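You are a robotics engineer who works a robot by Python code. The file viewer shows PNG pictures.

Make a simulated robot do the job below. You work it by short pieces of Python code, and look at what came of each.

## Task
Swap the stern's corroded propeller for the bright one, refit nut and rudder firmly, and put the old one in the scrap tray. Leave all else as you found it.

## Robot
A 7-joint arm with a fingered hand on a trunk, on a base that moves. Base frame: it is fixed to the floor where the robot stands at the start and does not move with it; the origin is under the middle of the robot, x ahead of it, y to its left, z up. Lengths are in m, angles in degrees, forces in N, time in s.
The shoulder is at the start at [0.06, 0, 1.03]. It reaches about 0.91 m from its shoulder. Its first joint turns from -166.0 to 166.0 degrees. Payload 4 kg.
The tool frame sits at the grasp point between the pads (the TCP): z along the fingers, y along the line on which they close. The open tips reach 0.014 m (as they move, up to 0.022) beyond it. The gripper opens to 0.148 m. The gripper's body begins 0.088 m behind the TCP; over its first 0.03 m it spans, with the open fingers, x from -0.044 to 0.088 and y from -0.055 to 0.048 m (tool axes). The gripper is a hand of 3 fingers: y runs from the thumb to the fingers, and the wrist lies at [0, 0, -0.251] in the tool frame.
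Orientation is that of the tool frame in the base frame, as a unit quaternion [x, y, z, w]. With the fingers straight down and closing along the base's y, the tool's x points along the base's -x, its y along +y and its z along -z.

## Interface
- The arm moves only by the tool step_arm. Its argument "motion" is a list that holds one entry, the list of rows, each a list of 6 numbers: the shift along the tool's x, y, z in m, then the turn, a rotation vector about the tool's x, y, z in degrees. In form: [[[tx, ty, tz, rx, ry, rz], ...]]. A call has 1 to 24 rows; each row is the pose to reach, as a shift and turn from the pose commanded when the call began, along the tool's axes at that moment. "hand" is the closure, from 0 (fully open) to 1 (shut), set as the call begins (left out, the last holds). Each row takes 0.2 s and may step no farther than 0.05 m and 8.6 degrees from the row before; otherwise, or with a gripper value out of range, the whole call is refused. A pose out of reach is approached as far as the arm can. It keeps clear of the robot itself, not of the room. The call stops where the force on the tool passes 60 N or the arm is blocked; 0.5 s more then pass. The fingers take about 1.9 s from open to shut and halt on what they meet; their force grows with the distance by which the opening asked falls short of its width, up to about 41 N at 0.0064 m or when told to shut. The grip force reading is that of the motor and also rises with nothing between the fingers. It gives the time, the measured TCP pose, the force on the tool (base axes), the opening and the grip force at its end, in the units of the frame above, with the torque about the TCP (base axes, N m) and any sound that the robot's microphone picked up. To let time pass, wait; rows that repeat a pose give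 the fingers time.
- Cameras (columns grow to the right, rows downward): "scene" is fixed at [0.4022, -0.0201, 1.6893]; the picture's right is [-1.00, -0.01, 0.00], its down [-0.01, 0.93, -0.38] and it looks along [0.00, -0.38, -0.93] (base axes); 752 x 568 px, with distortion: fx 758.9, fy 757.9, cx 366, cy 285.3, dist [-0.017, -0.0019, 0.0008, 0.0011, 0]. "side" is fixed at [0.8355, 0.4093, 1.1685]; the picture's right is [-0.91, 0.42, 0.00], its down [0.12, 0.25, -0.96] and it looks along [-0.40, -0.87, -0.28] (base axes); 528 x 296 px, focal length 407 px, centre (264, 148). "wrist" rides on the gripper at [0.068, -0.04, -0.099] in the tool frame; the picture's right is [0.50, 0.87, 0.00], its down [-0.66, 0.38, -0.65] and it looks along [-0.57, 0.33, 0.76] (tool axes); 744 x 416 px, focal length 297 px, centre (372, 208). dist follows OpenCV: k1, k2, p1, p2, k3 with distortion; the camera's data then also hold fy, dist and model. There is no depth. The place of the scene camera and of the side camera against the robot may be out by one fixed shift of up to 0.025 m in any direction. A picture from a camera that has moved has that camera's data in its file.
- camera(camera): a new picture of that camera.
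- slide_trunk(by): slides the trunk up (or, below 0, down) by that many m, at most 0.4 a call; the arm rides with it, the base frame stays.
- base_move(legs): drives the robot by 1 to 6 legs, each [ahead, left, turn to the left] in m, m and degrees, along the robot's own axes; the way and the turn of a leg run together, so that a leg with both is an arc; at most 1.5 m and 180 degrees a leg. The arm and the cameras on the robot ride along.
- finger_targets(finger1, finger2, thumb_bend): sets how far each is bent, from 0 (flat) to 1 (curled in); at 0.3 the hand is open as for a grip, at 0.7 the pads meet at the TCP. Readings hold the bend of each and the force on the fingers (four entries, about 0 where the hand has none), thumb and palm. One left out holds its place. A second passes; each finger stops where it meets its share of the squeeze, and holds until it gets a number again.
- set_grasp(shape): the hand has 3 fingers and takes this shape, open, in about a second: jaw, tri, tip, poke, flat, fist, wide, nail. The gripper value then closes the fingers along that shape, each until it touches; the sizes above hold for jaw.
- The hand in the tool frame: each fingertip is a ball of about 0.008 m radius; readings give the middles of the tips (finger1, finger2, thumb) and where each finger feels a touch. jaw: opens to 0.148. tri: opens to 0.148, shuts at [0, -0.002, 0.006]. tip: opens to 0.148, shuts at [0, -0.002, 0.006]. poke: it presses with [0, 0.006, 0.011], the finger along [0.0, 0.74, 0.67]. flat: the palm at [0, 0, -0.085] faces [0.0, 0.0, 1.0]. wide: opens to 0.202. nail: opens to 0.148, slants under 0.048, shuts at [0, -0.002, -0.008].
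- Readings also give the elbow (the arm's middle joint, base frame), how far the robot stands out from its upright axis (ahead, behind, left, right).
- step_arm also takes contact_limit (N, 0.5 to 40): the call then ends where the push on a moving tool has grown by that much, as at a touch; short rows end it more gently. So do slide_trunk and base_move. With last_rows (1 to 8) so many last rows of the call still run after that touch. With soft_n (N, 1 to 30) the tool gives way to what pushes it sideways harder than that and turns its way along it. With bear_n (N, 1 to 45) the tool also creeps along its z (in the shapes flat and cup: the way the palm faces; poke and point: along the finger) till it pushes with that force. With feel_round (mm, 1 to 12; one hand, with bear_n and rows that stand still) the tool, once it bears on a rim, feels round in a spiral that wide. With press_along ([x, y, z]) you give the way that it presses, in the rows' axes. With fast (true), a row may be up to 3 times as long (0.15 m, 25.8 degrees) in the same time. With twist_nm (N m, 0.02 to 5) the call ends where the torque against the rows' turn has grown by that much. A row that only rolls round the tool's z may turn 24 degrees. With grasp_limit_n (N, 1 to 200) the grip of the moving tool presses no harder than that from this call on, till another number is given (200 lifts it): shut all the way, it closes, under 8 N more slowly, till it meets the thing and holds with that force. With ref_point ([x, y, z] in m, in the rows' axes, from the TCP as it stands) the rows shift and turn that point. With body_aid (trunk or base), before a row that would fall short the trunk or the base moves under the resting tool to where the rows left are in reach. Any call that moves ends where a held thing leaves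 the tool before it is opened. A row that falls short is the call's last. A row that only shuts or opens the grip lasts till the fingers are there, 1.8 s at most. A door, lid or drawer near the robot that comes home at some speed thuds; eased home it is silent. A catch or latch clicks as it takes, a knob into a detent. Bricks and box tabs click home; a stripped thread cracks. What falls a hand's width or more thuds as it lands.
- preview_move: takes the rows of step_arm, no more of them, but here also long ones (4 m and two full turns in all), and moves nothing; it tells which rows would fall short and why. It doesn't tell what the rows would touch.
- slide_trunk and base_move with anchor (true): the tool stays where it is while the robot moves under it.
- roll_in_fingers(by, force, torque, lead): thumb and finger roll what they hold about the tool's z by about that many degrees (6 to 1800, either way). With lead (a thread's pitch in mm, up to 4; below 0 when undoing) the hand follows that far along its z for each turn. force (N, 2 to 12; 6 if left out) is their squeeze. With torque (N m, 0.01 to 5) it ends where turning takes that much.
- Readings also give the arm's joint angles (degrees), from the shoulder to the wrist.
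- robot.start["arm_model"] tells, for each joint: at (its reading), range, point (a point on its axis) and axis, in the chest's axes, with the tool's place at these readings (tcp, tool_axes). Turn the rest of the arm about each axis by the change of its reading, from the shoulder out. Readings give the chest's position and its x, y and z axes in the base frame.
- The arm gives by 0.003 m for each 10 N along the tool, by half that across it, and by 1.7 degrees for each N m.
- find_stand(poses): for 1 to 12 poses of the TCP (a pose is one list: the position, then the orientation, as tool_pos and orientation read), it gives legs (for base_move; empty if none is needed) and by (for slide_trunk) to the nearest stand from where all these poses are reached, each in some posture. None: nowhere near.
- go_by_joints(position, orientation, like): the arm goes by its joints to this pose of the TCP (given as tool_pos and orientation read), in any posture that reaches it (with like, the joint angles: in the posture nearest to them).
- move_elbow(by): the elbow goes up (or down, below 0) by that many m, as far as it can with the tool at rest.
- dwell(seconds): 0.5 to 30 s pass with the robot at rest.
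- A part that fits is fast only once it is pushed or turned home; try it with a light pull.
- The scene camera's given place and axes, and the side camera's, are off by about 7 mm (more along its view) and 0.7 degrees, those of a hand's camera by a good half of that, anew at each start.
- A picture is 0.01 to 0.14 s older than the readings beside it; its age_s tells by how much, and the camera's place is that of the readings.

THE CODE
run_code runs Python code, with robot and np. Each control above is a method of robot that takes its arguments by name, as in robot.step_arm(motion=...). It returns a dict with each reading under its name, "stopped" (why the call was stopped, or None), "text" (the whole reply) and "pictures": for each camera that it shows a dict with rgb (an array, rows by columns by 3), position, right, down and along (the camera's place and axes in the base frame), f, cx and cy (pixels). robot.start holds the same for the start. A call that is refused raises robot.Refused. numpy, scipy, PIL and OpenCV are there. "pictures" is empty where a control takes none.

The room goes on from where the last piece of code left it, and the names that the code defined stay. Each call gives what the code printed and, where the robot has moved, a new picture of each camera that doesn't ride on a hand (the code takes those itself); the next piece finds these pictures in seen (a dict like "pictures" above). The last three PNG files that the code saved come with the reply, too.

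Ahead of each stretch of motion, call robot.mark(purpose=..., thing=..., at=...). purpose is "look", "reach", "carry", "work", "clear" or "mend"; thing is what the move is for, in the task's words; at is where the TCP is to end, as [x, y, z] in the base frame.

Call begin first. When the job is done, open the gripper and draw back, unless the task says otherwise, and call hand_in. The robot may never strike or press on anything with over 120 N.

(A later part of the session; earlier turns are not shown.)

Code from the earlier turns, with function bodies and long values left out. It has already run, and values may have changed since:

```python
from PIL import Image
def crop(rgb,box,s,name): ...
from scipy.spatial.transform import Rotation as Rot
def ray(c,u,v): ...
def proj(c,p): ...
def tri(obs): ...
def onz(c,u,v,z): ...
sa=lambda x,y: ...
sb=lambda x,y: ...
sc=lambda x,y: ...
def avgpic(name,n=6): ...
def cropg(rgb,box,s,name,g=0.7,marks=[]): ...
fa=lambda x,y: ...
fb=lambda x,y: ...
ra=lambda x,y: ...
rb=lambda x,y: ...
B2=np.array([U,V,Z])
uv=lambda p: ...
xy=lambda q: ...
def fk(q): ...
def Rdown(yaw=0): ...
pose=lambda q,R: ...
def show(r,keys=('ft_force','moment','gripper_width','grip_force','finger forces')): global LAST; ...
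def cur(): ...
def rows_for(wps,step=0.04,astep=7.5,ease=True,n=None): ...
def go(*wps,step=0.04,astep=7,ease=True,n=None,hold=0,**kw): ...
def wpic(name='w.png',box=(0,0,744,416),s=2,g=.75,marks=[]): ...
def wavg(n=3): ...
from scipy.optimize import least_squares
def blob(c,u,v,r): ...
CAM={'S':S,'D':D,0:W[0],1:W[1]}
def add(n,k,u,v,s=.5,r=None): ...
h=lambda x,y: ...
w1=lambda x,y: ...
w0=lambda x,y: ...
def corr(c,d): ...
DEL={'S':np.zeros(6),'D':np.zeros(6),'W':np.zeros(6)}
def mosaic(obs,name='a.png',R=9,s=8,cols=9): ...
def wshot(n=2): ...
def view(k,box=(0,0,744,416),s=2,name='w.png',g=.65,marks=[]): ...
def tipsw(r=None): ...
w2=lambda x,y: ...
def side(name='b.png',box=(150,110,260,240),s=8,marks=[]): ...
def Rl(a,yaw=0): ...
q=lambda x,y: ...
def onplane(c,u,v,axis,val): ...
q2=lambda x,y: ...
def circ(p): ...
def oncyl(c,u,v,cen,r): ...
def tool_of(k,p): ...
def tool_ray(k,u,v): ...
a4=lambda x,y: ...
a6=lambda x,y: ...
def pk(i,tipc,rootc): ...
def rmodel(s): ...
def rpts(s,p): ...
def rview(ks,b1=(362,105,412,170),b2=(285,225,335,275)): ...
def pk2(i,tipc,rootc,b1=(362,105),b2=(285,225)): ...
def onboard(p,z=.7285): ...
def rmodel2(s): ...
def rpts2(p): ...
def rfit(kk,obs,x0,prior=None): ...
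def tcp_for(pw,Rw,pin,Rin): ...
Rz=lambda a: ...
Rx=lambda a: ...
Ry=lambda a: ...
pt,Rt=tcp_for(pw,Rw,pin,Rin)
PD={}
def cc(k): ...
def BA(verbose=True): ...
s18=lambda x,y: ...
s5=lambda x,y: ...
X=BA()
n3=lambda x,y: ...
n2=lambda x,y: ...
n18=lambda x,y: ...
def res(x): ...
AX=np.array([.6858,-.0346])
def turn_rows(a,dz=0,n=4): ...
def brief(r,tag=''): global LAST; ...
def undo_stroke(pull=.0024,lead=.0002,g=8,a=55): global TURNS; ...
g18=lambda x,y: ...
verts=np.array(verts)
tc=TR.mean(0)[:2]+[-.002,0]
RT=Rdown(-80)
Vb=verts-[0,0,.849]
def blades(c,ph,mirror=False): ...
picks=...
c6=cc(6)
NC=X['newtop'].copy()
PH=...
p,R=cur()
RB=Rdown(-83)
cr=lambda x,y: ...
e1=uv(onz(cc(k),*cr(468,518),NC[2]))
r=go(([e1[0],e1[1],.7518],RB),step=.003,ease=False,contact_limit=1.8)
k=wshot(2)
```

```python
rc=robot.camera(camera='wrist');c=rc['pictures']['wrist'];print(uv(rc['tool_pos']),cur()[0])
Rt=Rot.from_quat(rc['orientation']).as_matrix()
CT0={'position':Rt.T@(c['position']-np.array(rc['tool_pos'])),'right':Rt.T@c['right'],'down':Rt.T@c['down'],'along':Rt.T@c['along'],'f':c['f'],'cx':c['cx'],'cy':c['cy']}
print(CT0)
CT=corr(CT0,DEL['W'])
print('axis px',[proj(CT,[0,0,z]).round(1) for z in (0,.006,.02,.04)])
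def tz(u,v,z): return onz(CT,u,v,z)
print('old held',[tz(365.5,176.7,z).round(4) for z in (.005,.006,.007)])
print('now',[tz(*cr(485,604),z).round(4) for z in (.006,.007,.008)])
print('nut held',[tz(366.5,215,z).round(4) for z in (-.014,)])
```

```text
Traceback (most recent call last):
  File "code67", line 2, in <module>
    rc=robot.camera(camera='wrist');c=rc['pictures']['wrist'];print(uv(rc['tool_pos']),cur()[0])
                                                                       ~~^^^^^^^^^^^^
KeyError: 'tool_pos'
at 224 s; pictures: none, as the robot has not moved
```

```python
c=robot.start['pictures']['wrist'];Rt=Rot.from_quat(robot.start['orientation']).as_matrix()
CT0={'position':Rt.T@(c['position']-np.array(robot.start['tool_pos'])),'right':Rt.T@c['right'],'down':Rt.T@c['down'],'along':Rt.T@c['along'],'f':c['f'],'cx':c['cx'],'cy':c['cy']}
print(CT0)
def camtool(k):
    c=CAM[k];M=np.array([c['right'],c['down'],c['along']]).T;M0=np.array([CT0['right'],CT0['down'],CT0['along']]).T
    R=Rot.from_matrix(M@np.linalg.inv(M0)).as_matrix();return uv(c['position']-R@CT0['position']),R
for kk in (4,5,6,7,18,33,34,37,40,41): print(kk,((camtool(kk)[0]-CAM[kk]['tcp'][0])*1000).round(1),Rot.from_matrix(camtool(kk)[1].T@CAM[kk]['tcp'][1]).as_rotvec(degrees=True).round(2))
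# mount as seen from all readings
ms=np.array([CAM[kk]['tcp'][1].T@(CAM[kk]['position']-xy(CAM[kk]['tcp'][0])) for kk in range(1,42)]);print(ms.mean(0),ms.std(0))
for i in range(3): print(uv(robot.camera(camera='wrist')['pictures']['wrist']['position']))
```

```text
{'position': array([ 0.0686, -0.0408, -0.0997]), 'right': array([0.499 , 0.8666, 0.0003]), 'down': array([-0.6562,  0.3781, -0.6531]), 'along': array([-0.5661,  0.3256,  0.7573]), 'f': 296.6, 'cx': 372.0, 'cy': 208.0}
4 [ 0.7  1.1 -0.3] [0.01 0.04 0.04]
5 [-1.4  1.2 -0.2] [-0.09  0.05  0.06]
6 [-0.2  2.2 -0.5] [0.   0.08 0.04]
7 [ 2.2  2.3 -1.3] [-0.05  0.09 -0.01]
18 [ 3.2 -1.6 -0.5] [-0.03  0.08  0.12]
33 [-0.1 -0.4 -0.7] [ 0.13 -0.01  0.02]
34 [ 2.  -1.3  0.5] [0.03 0.03 0.06]
37 [2.8 0.5 0.7] [0.   0.13 0.01]
40 [-0.  -1.  -0.7] [0.   0.07 0.14]
41 [ 1.8  0.8 -2. ] [ 0.07 -0.07  0.15]
[ 0.0683 -0.0393 -0.099 ] [0.0009 0.0009 0.0007]
[ 0.6164 -0.2162  0.851 ]
[ 0.6164 -0.2162  0.851 ]
[ 0.6164 -0.2162  0.851 ]
at 224 s; pictures: none, as the robot has not moved
```

```python
CT0['position']=np.array([.0682,-.0394,-.099])
CT=corr(CT0,DEL['W'])
print('axis px',[proj(CT,[0,0,z]).round(1) for z in (0,.006,.02,.04)])
def tz(u,v,z): return onz(CT,u,v,z)
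print('old held',[tz(365.5,176.7,z).round(4) for z in (.005,.006,.007)])
print('now',[tz(*cr(485,604),z).round(4) for z in (.006,.007,.008)])
# size of the hub's top ellipse gives its depth
def hubfit(px,r=.0095):
    def res(x): return [(np.linalg.norm(tz(*p_,x[2])[:2]-x[:2])-r) for p_ in px]
    s_=least_squares(res,[0,0,.007],x_scale=.001);return s_.x
print(hubfit([cr(*p_) for p_ in [(361,600),(390,533),(485,499),(577,533),(611,604),(578,673),(485,707),(394,673)]]))
print(hubfit([cr(*p_) for p_ in [(354,515),(385,450),(468,419),(553,450),(585,517),(553,585),(468,616),(385,585)]]))
t39=lambda x,y:(230+x/3-.5,60+y/3-.5)
print(hubfit([t39(*p_) for p_ in [(349,347),(413,293),(478,348),(413,402)]]))
```

```text
axis px [array([366.8, 190.9]), array([366.9, 182.6]), array([367.2, 165.4]), array([367.4, 144.9])]
old held [array([ 0.003 , -0.0024,  0.005 ]), array([ 0.0024, -0.0021,  0.006 ]), array([ 0.0018, -0.0018,  0.007 ])]
now [array([0.0019, 0.0007, 0.006 ]), array([0.0013, 0.001 , 0.007 ]), array([0.0007, 0.0014, 0.008 ])]
[-0.0004  0.002   0.0094]
[-0.0026  0.0017  0.0239]
[ 0.0023 -0.0011  0.0072]
at 224 s; pictures: none, as the robot has not moved
```

```python
r=show(robot.step_arm(motion=[[[.0004,.0014,.0018,0,0,0]]*2]))
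r=show(robot.step_arm(motion=[[[0]*6]*4],hand=1,grasp_limit_n=9));print(r['fingertips'],r.get('touch'),uv(r['mean force']))
k=wshot(2);view(k,(290,80,450,240),6,'a.png',g=.7);side(box=(195,175,255,235),s=14);
```

```text
t 224.8 uvz [ 0.6649 -0.2802  0.751 ] rot [ -0.1  -0.  -83.3] F [-0.4  0.   2.2] M [-0.07  0.02 -0.03] w 0.0288 g 0.1 [0.0, 2.0, 0.1, 0.0, 0.5, 0.0] stop: None
t 226.2 uvz [ 0.6632 -0.2793  0.7537] rot [  0.   -0.2 -83.3] F [-1.2 -2.8  3.8] M [-0.03 -0.02  0.04] w 0.0121 g 8.8 [10.3, 9.7, 0.0, 0.1, 10.6, 0.0] stop: None
[[0.014, 0.0098, 0.0074], [-0.0119, 0.0063, 0.0064], [0.0, -0.0144, 0.0064]] [[0.0113, 0.0065, 0.008], [-0.0069, 0.0048, 0.0075], [0.0018, -0.0112, 0.0092]] [ 0.4173 -1.8224  4.8   ]
W 42
at 226 s; pictures: scene, side, a.png, b.png
```

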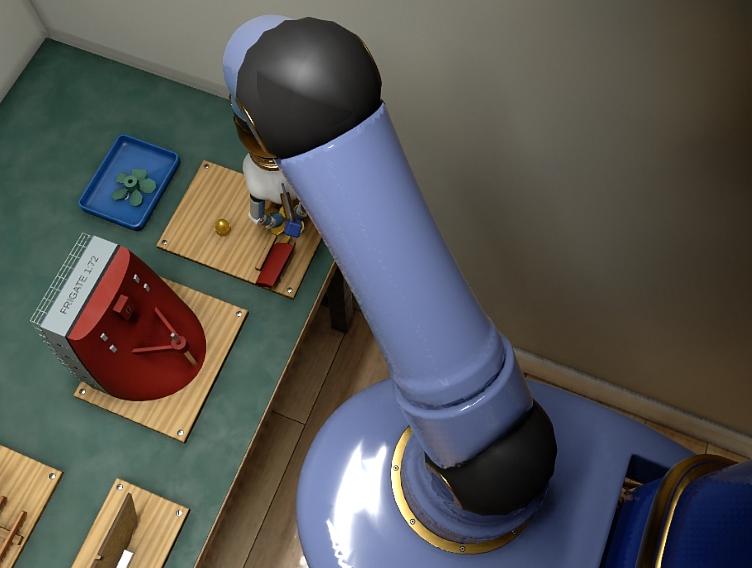

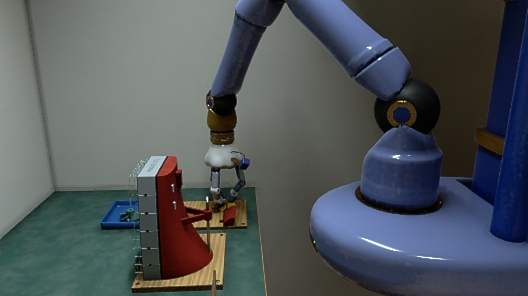

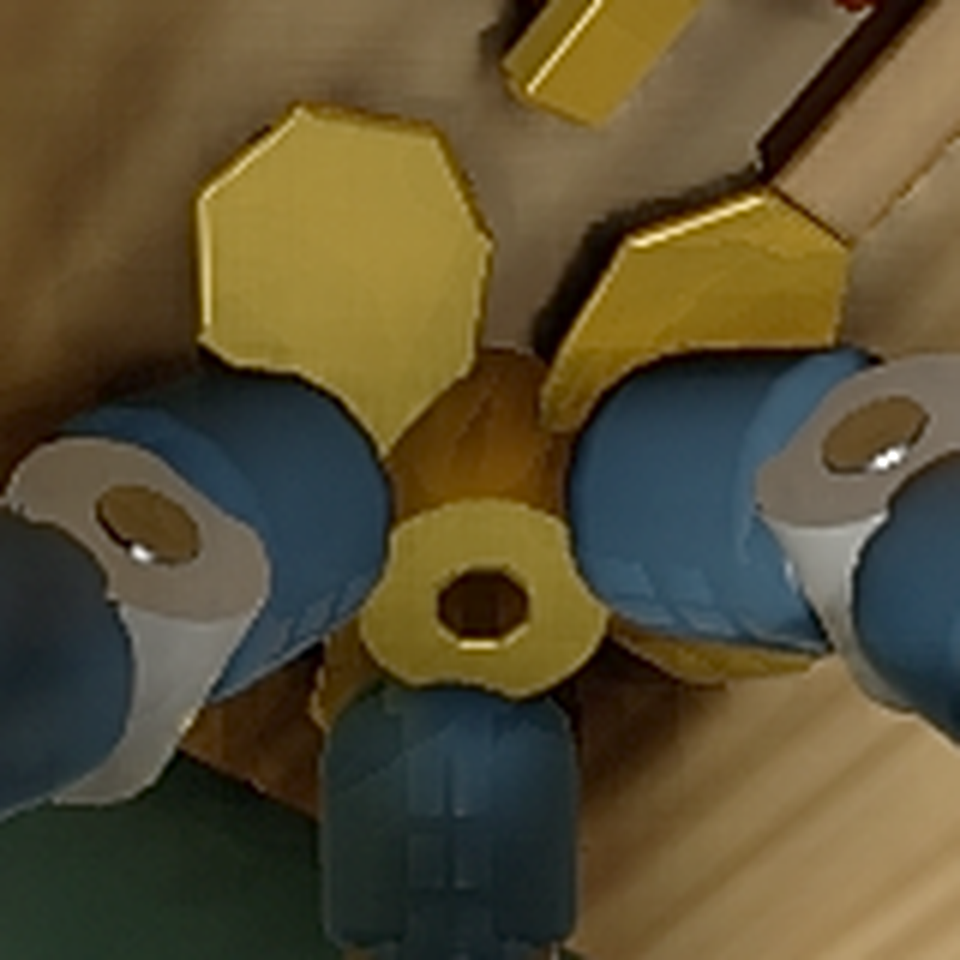

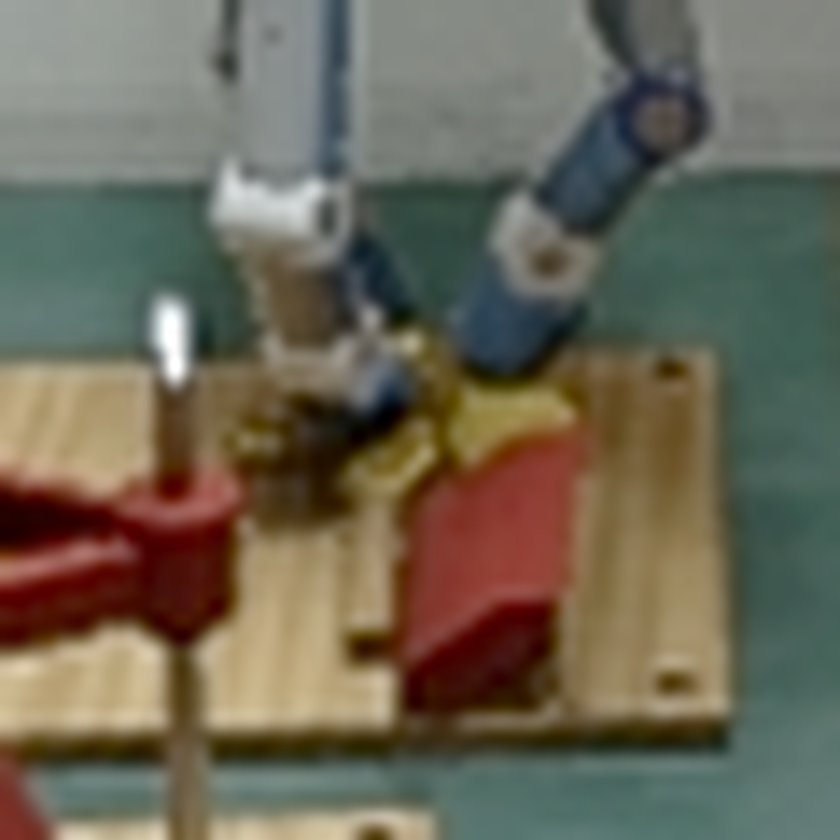

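```python
r=show(robot.step_arm(motion=[[[0]*6,[0,0,.0008,0,0,0],[0,0,.0016,0,0,0],[0,0,.0016,0,0,0],[0,0,.0016,0,0,0]]],hand=0.83));print(r['fingertips'],r.get('touch'),uv(r.get('mean force',r['ft_force'])))
k=wshot(2);a=view(41,(290,80,450,240),5,None,g=.7);b=view(k,(290,80,450,240),5,None,g=.7);Image.fromarray(np.hstack([a,b])).save('a.png')
```

```text
t 228.9 uvz [ 0.6643 -0.2772  0.7509] rot [  0.   -0.2 -83.3] F [-0.2  1.   2.6] M [0.02 0.01 0.02] w 0.0232 g 2.7 [0.9, 3.4, 0.0, 0.0, 1.1, 0.0] stop: None
[[0.0141, 0.0078, 0.004], [-0.0135, 0.007, 0.0044], [0.0001, -0.0174, 0.0046]] [[0.0085, 0.0043, 0.0057], [-0.0095, 0.0059, 0.0079], [0.0001, -0.0098, 0.0048]] [ 0.1934 -0.3326  1.32  ]
W 43
at 229 s; pictures: scene, side, a.png
```

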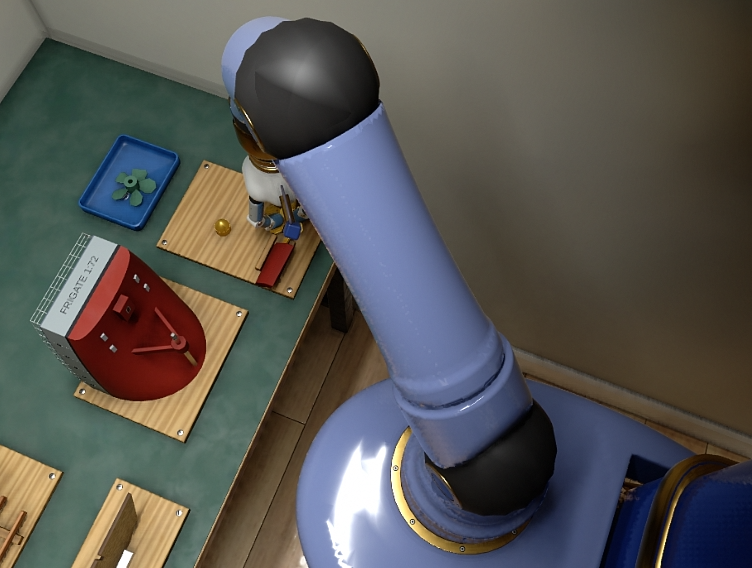

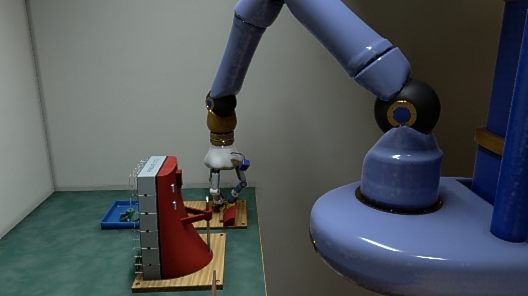

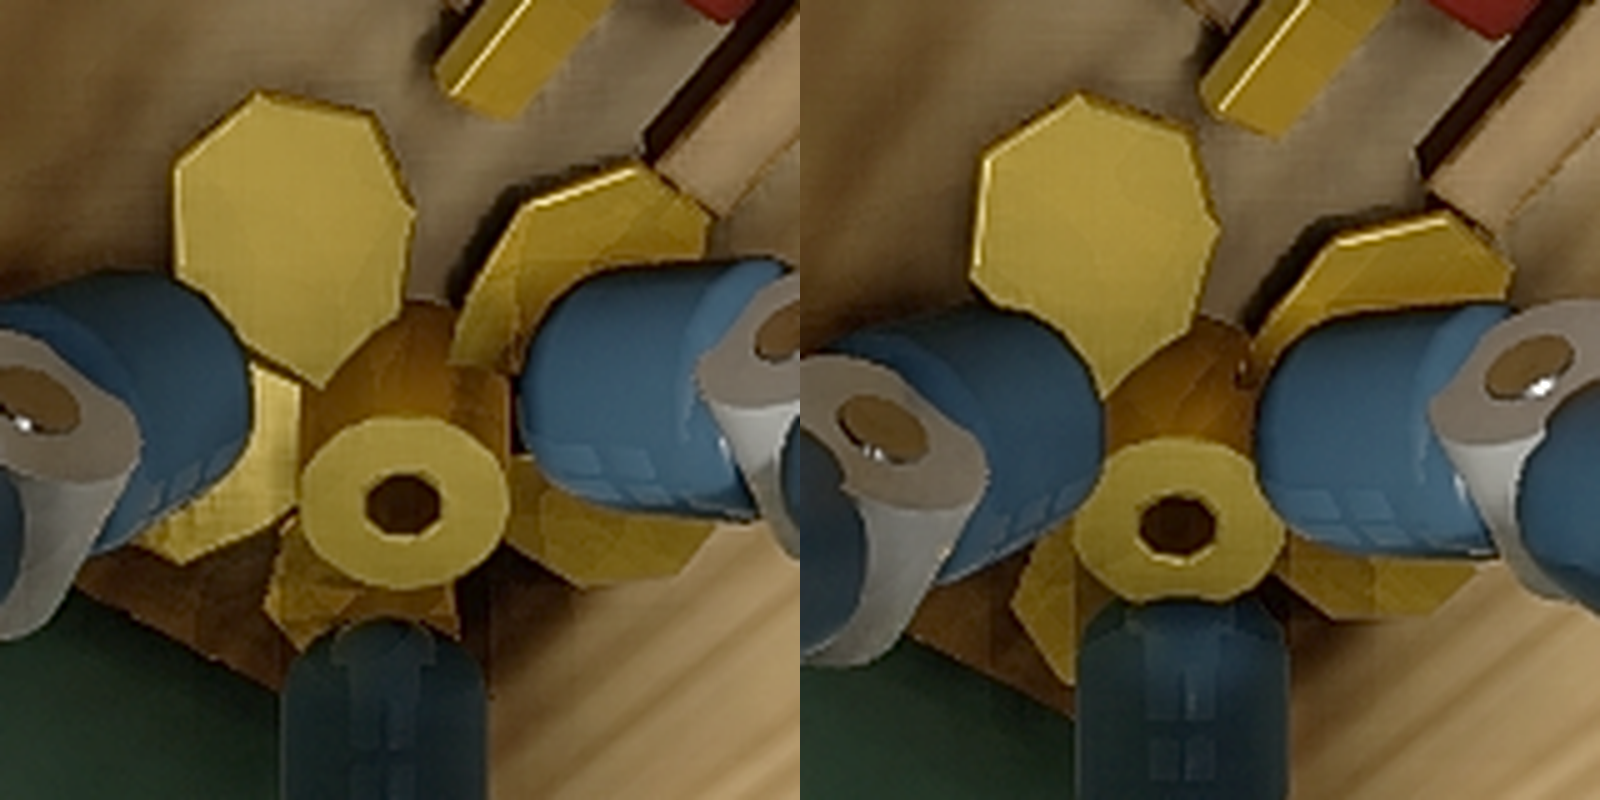

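```python
r=show(robot.step_arm(motion=[[[0]*6]*4],hand=1,grasp_limit_n=8));print(r['fingertips'],r.get('touch'),uv(r['mean force']))
robot.mark(purpose='carry',thing='bright propeller',at=list(xy([*AX,.856])))
r=show(robot.step_arm(motion=[[[0,0,-z,0,0,0] for z in (.002,.004,.007,.007)]]));print(r['fingertips'],r.get('touch'))
k=wshot(2);view(k,(290,80,450,240),6,'a.png',g=.7);side(box=(195,175,255,235),s=14);
```

```text
t 230.2 uvz [ 0.6643 -0.2775  0.751 ] rot [  0.   -0.2 -83.3] F [-0.2  1.   2.6] M [-0.01 -0.01 -0.05] w 0.0216 g 7.6 [4.9, 5.4, 0.0, 0.1, 4.8, 0.0] stop: None
[[0.0127, 0.008, 0.0049], [-0.0129, 0.0073, 0.0048], [0.001, -0.0159, 0.0045]] [[0.0087, 0.0036, 0.0063], [-0.0092, 0.0047, 0.0073], [0.0015, -0.0119, 0.007]] [-0.125   0.2947  2.46  ]
t 231.5 uvz [ 0.6656 -0.2778  0.7574] rot [  0.   -0.1 -83.3] F [-0.7  0.5 -0.4] M [-0.03 -0.01  0.02] w 0.0199 g 8.0 [4.4, 3.4, 0.0, 0.0, 4.6, 0.0] stop: None
[[0.0127, 0.008, 0.0049], [-0.0139, 0.0069, 0.0033], [0.001, -0.0159, 0.0045]] [[0.0087, 0.0043, 0.0062], [-0.0079, 0.0041, 0.0048], [0.0002, -0.0109, 0.0071]]
W 44
at 232 s; pictures: scene, side, a.png, b.png
```

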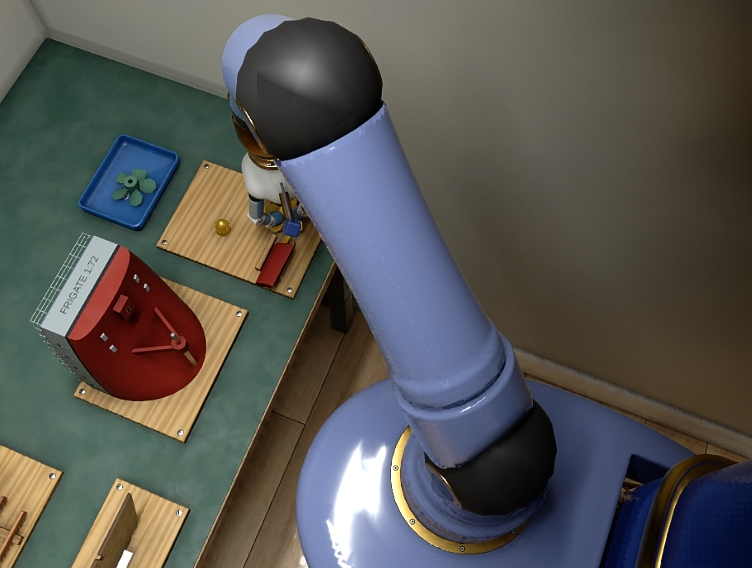

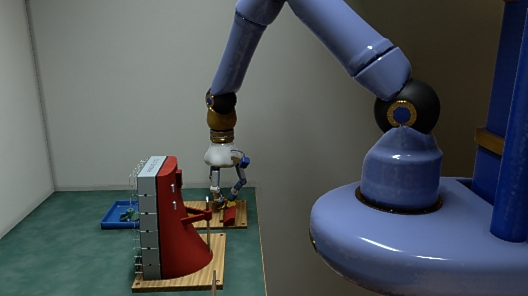

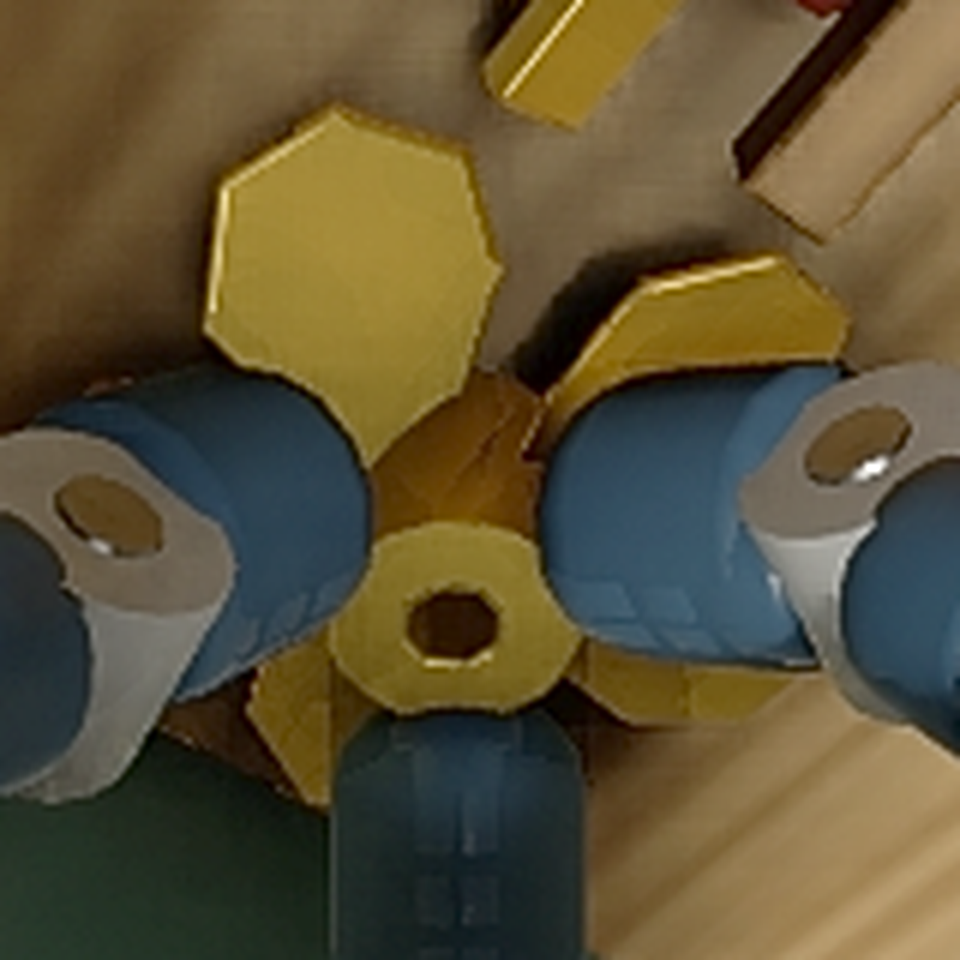

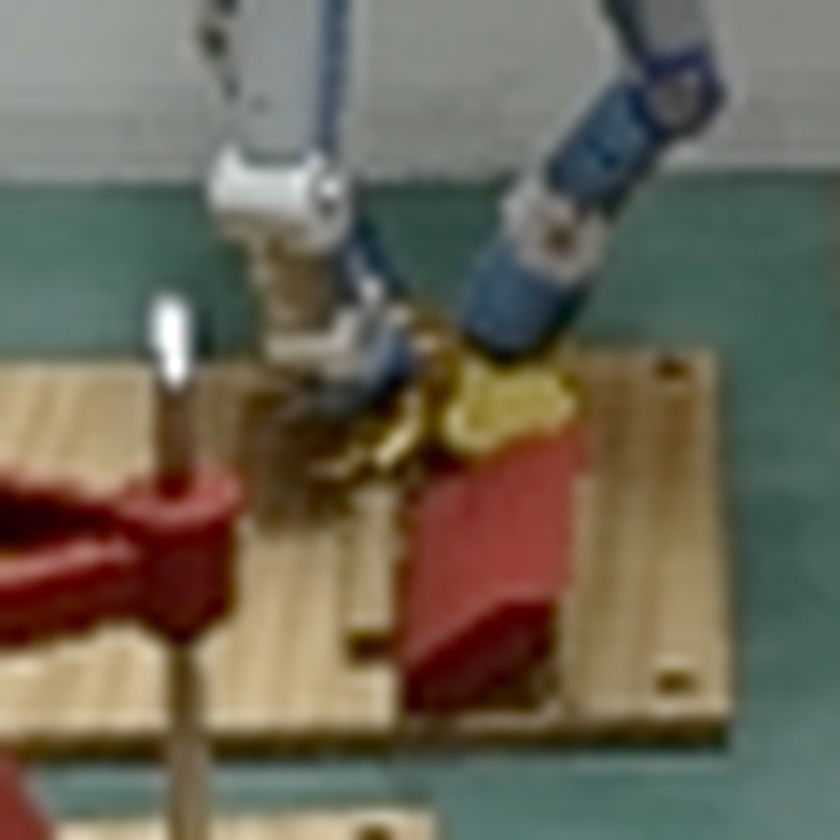

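```python
def ell(c0,r): return c0
PO={41:dict(b={0:[cr(*p_) for p_ in [(385,467),(210,333),(211,192),(310,110),(446,135),(497,255),(478,385)]],-1:[cr(*p_) for p_ in [(540,435),(632,243),(762,193),(855,265)]]},c=cr(485,604),rim=[cr(*p_) for p_ in [(361,600),(390,533),(485,499),(577,533),(611,604),(578,673),(485,707),(394,673)]]),
40:dict(b={0:[cr(*p_) for p_ in [(375,388),(213,272),(214,128),(305,52),(437,75),(481,192),(465,310)]],-1:[cr(*p_) for p_ in [(517,355),(605,180),(735,135),(810,208),(795,305)]]},c=cr(468,518),rim=[cr(*p_) for p_ in [(354,515),(385,450),(468,419),(553,450),(585,517),(553,585),(468,616),(385,585)]]),
6:dict(b={0:[q2(*p_) for p_ in [(620,343),(660,100),(840,75),(995,190),(1032,340),(940,408),(790,400)]],-1:[q2(*p_) for p_ in [(770,512),(1030,562),(1130,675),(1118,755),(1005,758),(880,680)]],1:[q2(427,352),q2(115,128),None,None,None,q2(572,118),q2(587,278)],2:[None,q2(305,613),q2(140,545),q2(48,390),q2(115,257)]},c=q2(526,528),rim=[q2(*p_) for p_ in [(348,440),(380,388),(450,372),(540,398),(630,455),(690,540),(703,600),(680,648),(610,672),(520,655),(410,585),(360,510)]])}
def prop_res(c,obs,Vm,pos,Rm,rh=.0095):
    # pos,Rm in the camera's own world axes
    o=[]
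    for i,L in obs['b'].items():
        for j,px in enumerate(L):
            if px is not None: o.append((proj(c,pos+Rm@Rz(72*i)@Vm[j])-px)/.5)
    o.append((proj(c,pos)-obs['c'])/.3);n=Rm[:,2]
    for px in obs['rim']:
        oo,d=ray(c,*px);p_=oo+d*((pos-oo)@n)/(d@n);o.append([(np.linalg.norm(p_-pos)-rh)/.0002])
    return np.concatenate(o)
def res(x):
    Vm=x[:21].reshape(7,3);o=[(x[:21]-Vb.ravel())/.002]
    for i,kk in enumerate((41,40,6)):
        pos=x[23+3*i:26+3*i];o+=[prop_res(cc(kk),PO[kk],Vm,xy(pos),B2.T@Rz(x[21]),x[22]),(pos-NC)/.001]
    return np.concatenate(o)
s_=least_squares(res,np.r_[Vb.ravel(),27,.0095,NC,NC,NC],x_scale=np.r_[np.ones(21)*.001,1,np.ones(10)*.001],loss='soft_l1');VM=s_.x[:21].reshape(7,3);RH=s_.x[22];print(VM,s_.x[21:],np.std(s_.fun))
def propfit(obs,ph0=27,yaw=-83):
    R0=Rdown(yaw).T@B2.T@Rz(ph0)
    f=lambda x:prop_res(CT,obs,VM,x[:3],Rot.from_rotvec(x[3:]).as_matrix()@R0,RH)
    s_=least_squares(f,[0,0,.007,0,0,0],x_scale=.001,loss='soft_l1');Rm=Rot.from_rotvec(s_.x[3:]).as_matrix()@R0
    print('top',s_.x[:3],'axis down',-Rm[:,2],'tilt',np.degrees(np.arccos(-Rm[2,2])).round(1),'res',np.std(s_.fun).round(2));return s_.x[:3],-Rm[:,2]
propfit(PO[41]);
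o44=dict(b={0:[cr(*p_) for p_ in [(368,470),(205,330),(217,180),(335,103),(468,147),(502,270),(465,395)]],-1:[cr(*p_) for p_ in [(527,455),(642,277),(777,250),(852,325)]]},c=cr(452,624),rim=[cr(*p_) for p_ in [(329,630),(400,533),(455,521),(520,537),(360,693),(550,693),(455,716)]])
ptop,pax=propfit(o44)
```

```text
[[-0.0087  0.0051 -0.0091]
 [-0.0225  0.0131 -0.0095]
 [-0.0238  0.0228 -0.0116]
 [-0.0175  0.0291 -0.0134]
 [-0.0077  0.028  -0.0162]
 [-0.0026  0.0197 -0.0169]
 [-0.0025  0.0101 -0.0161]] [26.1544  0.0093  0.6647 -0.278   0.7446  0.6633 -0.2799  0.745   0.6641
 -0.2778  0.7457] 0.9750814288909692
top [0.0009 0.0012 0.0073] axis down [-0.0139  0.0176  0.9997] tilt 1.3 res 0.82
top [-0.0008 -0.0004  0.0057] axis down [ 0.028  -0.0166  0.9995] tilt 1.9 res 1.2
at 232 s; pictures: none, as the robot has not moved
```

```python
p,R=cur()
r=go((p+[0,0,.025],R),([.668,-.235,.835],RB),([.676,-.14,.893],RB),([.684,-.06,.902],RB),([AX[0]+.0003,AX[1]-.0005,.900],RB),([AX[0]+.0003,AX[1]-.0005,.892],RB),step=.025);print(r['fingertips'],r.get('touch'))
k=wshot(3);view(k,g=.6);view(k,(290,80,450,240),6,'a.png',g=.7);Dn=avgpic('side',3);cropg(Dn['rgb'],(180,165,240,225),14,'b.png',.65);
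```

```text
t 235.1 uvz [ 0.6839 -0.0349  0.8921] rot [  0.1   0.1 -82.8] F [ 0.2  0.5 -0.5] M [ 0.   -0.01 -0.02] w 0.0203 g 7.7 [5.6, 4.7, 0.0, 0.0, 5.8, 0.1] stop: None
[[0.0127, 0.0069, 0.0054], [-0.0129, 0.0082, 0.0041], [0.001, -0.0159, 0.0045]] [[0.008, 0.0043, 0.0047], [-0.0076, 0.0044, 0.0049], [-0.0002, -0.0119, 0.006]]
W 45
at 235 s; pictures: scene, side, w.png, a.png, b.png
```

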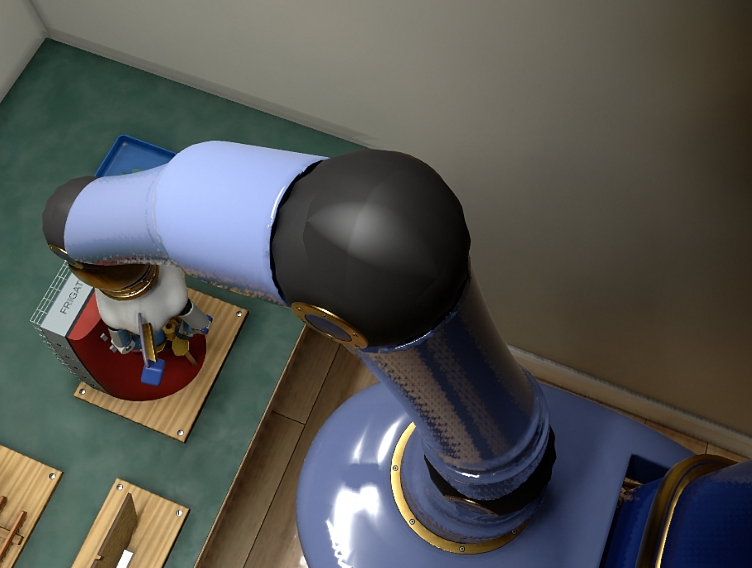

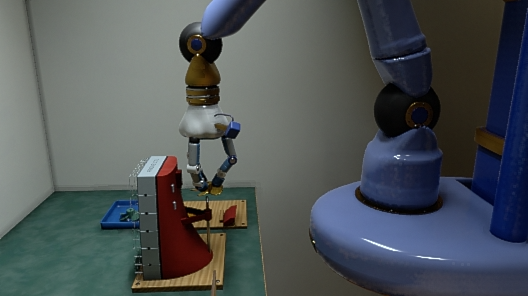

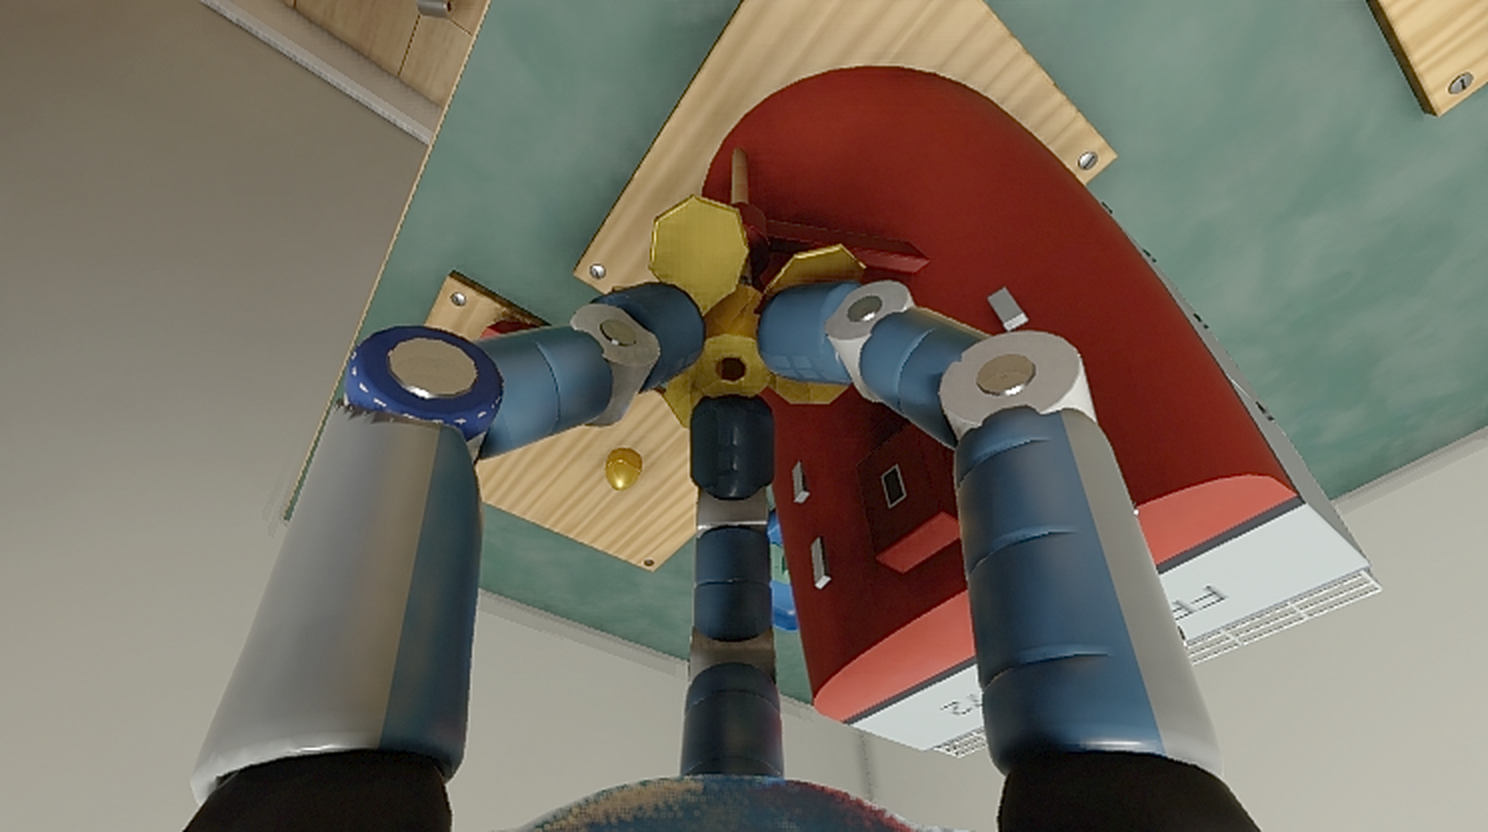

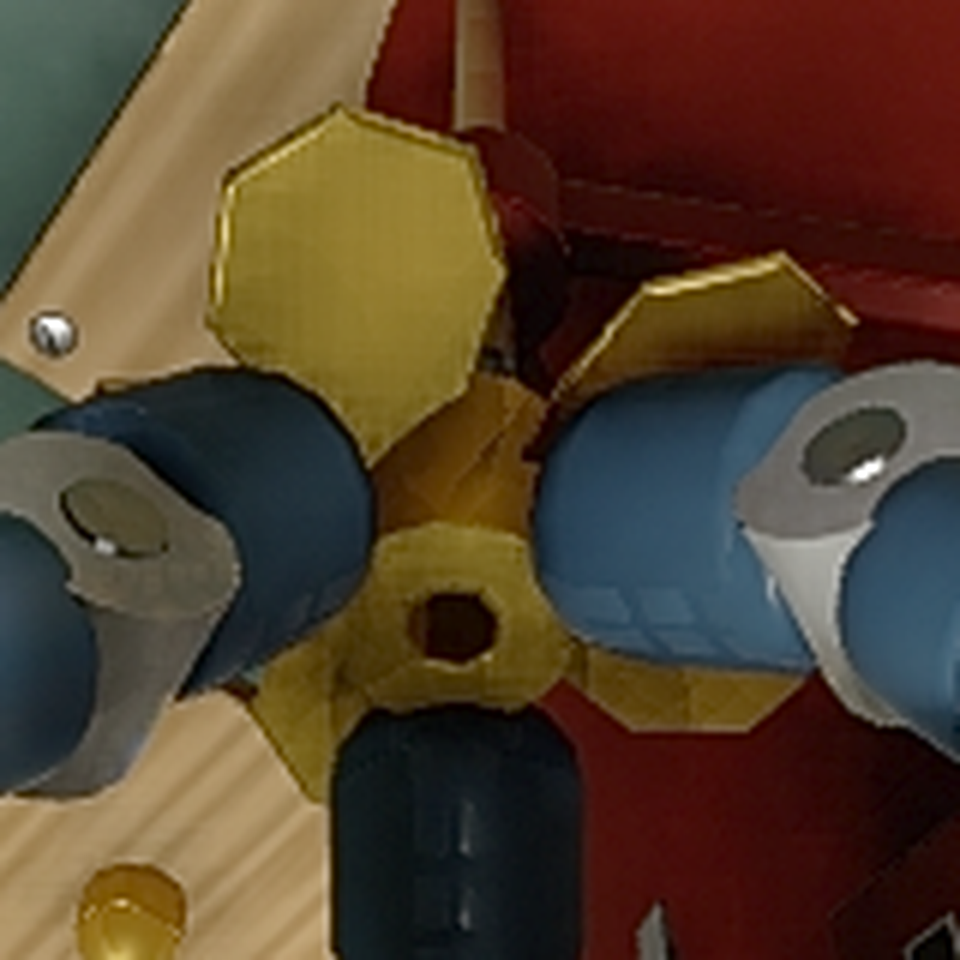

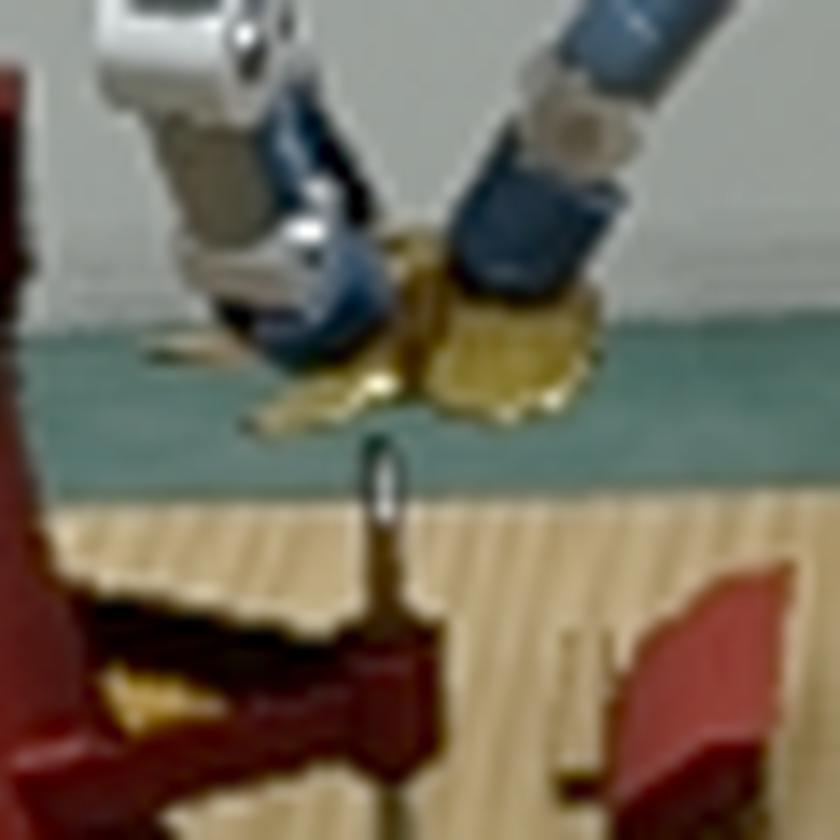

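```python
def cropat(k,p,R=22,s=10,g=.45,marks=[]):
    u_,v_=proj(cc(k),xy(p));x0,y0=int(u_)-R,int(v_)-R
    return view(k,(x0,y0,x0+2*R,y0+2*R),s,None,g,marks),(x0,y0)
SL=np.mean([X[n] for n in('sl+b','sl-b','sl-t','sl+t')],0)
ims=[];org={}
for kk in (33,34,45):
    a,o1=cropat(kk,SL,marks=[X[n] for n in('sl+b','sl-b','sl-t','sl+t')]);b,o2=cropat(kk,[*AX,.854]);org[kk]=(o1,o2);ims.append(np.vstack([a,b]))
Image.fromarray(np.hstack(ims)).save('a.png');print(org)
```

```text
{33: ((432, 260), (342, 147)), 34: ((444, 288), (348, 166)), 45: ((425, 222), (347, 125))}
at 235 s; pictures: a.png
```

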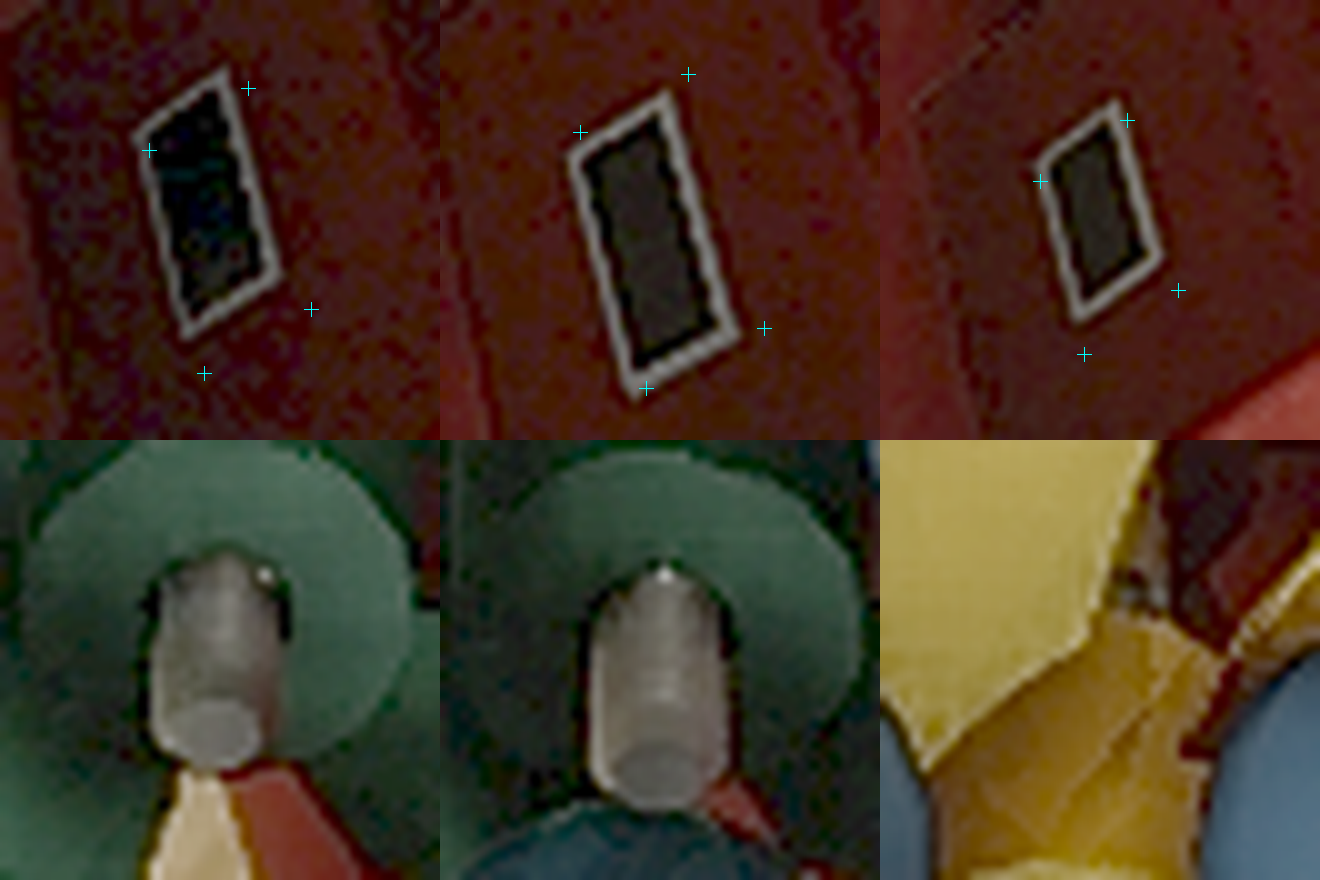

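```python
def pnp(k,obs):
    c0=corr(CAM[k],DEL['W'])
    f=lambda d:np.concatenate([(proj(corr(c0,d),xy(X[n]))-px)/.45 for n,px in obs.items()]+[d[:3]/.001,d[3:]/.002])
    s_=least_squares(f,np.zeros(6),x_scale=.001,loss='soft_l1');PD[k]=s_.x
    t,R=truetool(k);print('pnp',k,(s_.x[:3]*1000).round(1),np.degrees(s_.x[3:]).round(2),'res',np.abs(s_.fun).max().round(1),'tcp',t,'read',CAM[k]['tcp'][0])
def truetool(k):
    c=cc(k);M=np.array([c['right'],c['down'],c['along']]).T;M0=np.array([CT['right'],CT['down'],CT['along']]).T
    R=M@M0.T;return uv(c['position']-R@CT['position']),R
def slotobs(o,i,L,s=10,w=440): return {n:(o[0]+(x-w*i)/s-.5,o[1]+y/s-.5) for n,(x,y) in zip(('sl+b','sl-b','sl-t','sl+t'),L)}
def screws(k,names,r=4):
    return {n:blob(CAM[k],*proj(cc(k),xy(X[n])),r) for n in names}
o33=slotobs(org[33][0],0,[(225,64),(133,135),(185,342),(283,279)]);o33['pfb']=a6(382,934)
o34=slotobs(org[34][0],1,[(669,86),(566,155),(632,403),(741,337)])
o45=slotobs(org[45][0],2,[(1117,96),(1033,166),(1077,326),(1166,258)]);o45.update(sff=cr(52,333),pnf=h(459,299),snb=h(1087,160),pfb=h(649,563),fr=h(1461,83))
for kk,o in((33,o33),(34,o34)):
    for n in('snb','sff','pnf','pff'):
        print(kk,n,proj(cc(kk),xy(X[n])).round())
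pnp(33,o33);pnp(34,o34);pnp(45,o45)
st33=(org[33][1][0]+213/10-.5,org[33][1][1]+(733-440)/10-.5);st34=(org[34][1][0]+(661-440)/10-.5,org[34][1][1]+(773-440)/10-.5)
for z in(.858,.859,.860): print(z,uv(onz(cc(33),*st33,z)),uv(onz(cc(34),*st34,z)))
print('side stud top',onplane(cc('D'),180+378/14-.5,165+440/14-.5,1,AX[1]))
o45p=dict(b={0:[cr(*p_) for p_ in [(370,470),(208,325),(222,178),(340,103),(472,148),(507,272),(468,398)]],-1:[cr(*p_) for p_ in [(527,455),(648,282),(782,253),(857,322)]]},c=cr(452,627),rim=[cr(*p_) for p_ in [(400,533),(455,523),(520,539),(355,690),(555,693)]])
ptop,pax=propfit(o45p)
t,R=truetool(45);print('bore top',t+B2@R@ptop,'mouth',t+B2@R@(ptop+.0195*pax),'axis',B2@R@pax)
```

```text
33 snb [557.  82.]
33 sff [293. 148.]
33 pnf [220. 163.]
33 pff [186. 240.]
34 snb [566.  91.]
34 sff [294. 156.]
34 pnf [219. 172.]
34 pff [184. 249.]
pnp 33 [ 0.5  1.  -0.6] [ 0.02  0.12 -0.01] res 2.1 tcp [ 0.6882 -0.0346  0.8699] read [ 0.6889 -0.0346  0.8688]
pnp 34 [ 0.6 -0.6 -0.3] [0.02 0.01 0.  ] res 2.2 tcp [ 0.6839 -0.0335  0.8575] read [ 0.6832 -0.0334  0.8564]
pnp 45 [ 0.1  1.2 -1.2] [ 0.05  0.02 -0.14] res 256.1 tcp [ 0.6852 -0.0357  0.8927] read [ 0.6839 -0.0349  0.8921]
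0.858 [ 0.687  -0.0361  0.858 ] [ 0.6871 -0.0361  0.858 ]
0.859 [ 0.6866 -0.0356  0.859 ] [ 0.6867 -0.0354  0.859 ]
0.86 [ 0.6862 -0.035   0.86  ] [ 0.6862 -0.0347  0.86  ]
side stud top [ 0.6858 -0.0346  0.8592]
top [-0.0003 -0.0005  0.0047] axis down [ 0.0169 -0.0068  0.9998] tilt 1.0 res 0.95
bore top [ 0.6847 -0.0361  0.888 ] mouth [ 0.6845 -0.0358  0.8685] axis [-0.011   0.018  -0.9998]
at 235 s; pictures: none, as the robot has not moved
```

```python
o45.pop('fr');pnp(45,o45)
t,R=truetool(45);mouth=t+B2@R@(ptop+.0195*pax);STUD=np.array([.6864,-.0352,.8595]);d=STUD-mouth;print(mouth,d)
p,R=cur()
robot.mark(purpose='carry',thing='bright propeller',at=list(xy([*AX,.856])))
r=go((p+[d[0],d[1],-.004],R),(p+[d[0],d[1],-.020],R),step=.002,ease=False,contact_limit=2.5);print(r['fingertips'],r.get('touch'))
k=wshot(2);view(k,(290,80,450,240),6,'a.png',g=.7);side(box=(180,165,240,225),s=14);
```

```text
pnp 45 [ 0.1  1.1 -1.1] [-0.    0.02  0.03] res 2.0 tcp [ 0.6853 -0.0357  0.8926] read [ 0.6839 -0.0349  0.8921]
[ 0.6846 -0.0357  0.8684] [ 0.0018  0.0005 -0.0089]
t 237.8 uvz [ 0.6858 -0.0343  0.8717] rot [  0.2   0.2 -82.8] F [-0.2  0.  -1. ] M [-0.03 -0.04 -0.01] w 0.0203 g 8.7 [5.7, 4.8, 0.1, 0.0, 5.7, 0.1] stop: None
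[[0.0127, 0.0069, 0.0054], [-0.0129, 0.0082, 0.0041], [0.001, -0.0159, 0.0045]] [[0.0087, 0.0038, 0.0043], [-0.0081, 0.0039, 0.005], [0.0, -0.0108, 0.0051]]
W 46
at 238 s; pictures: scene, side, a.png, b.png
```

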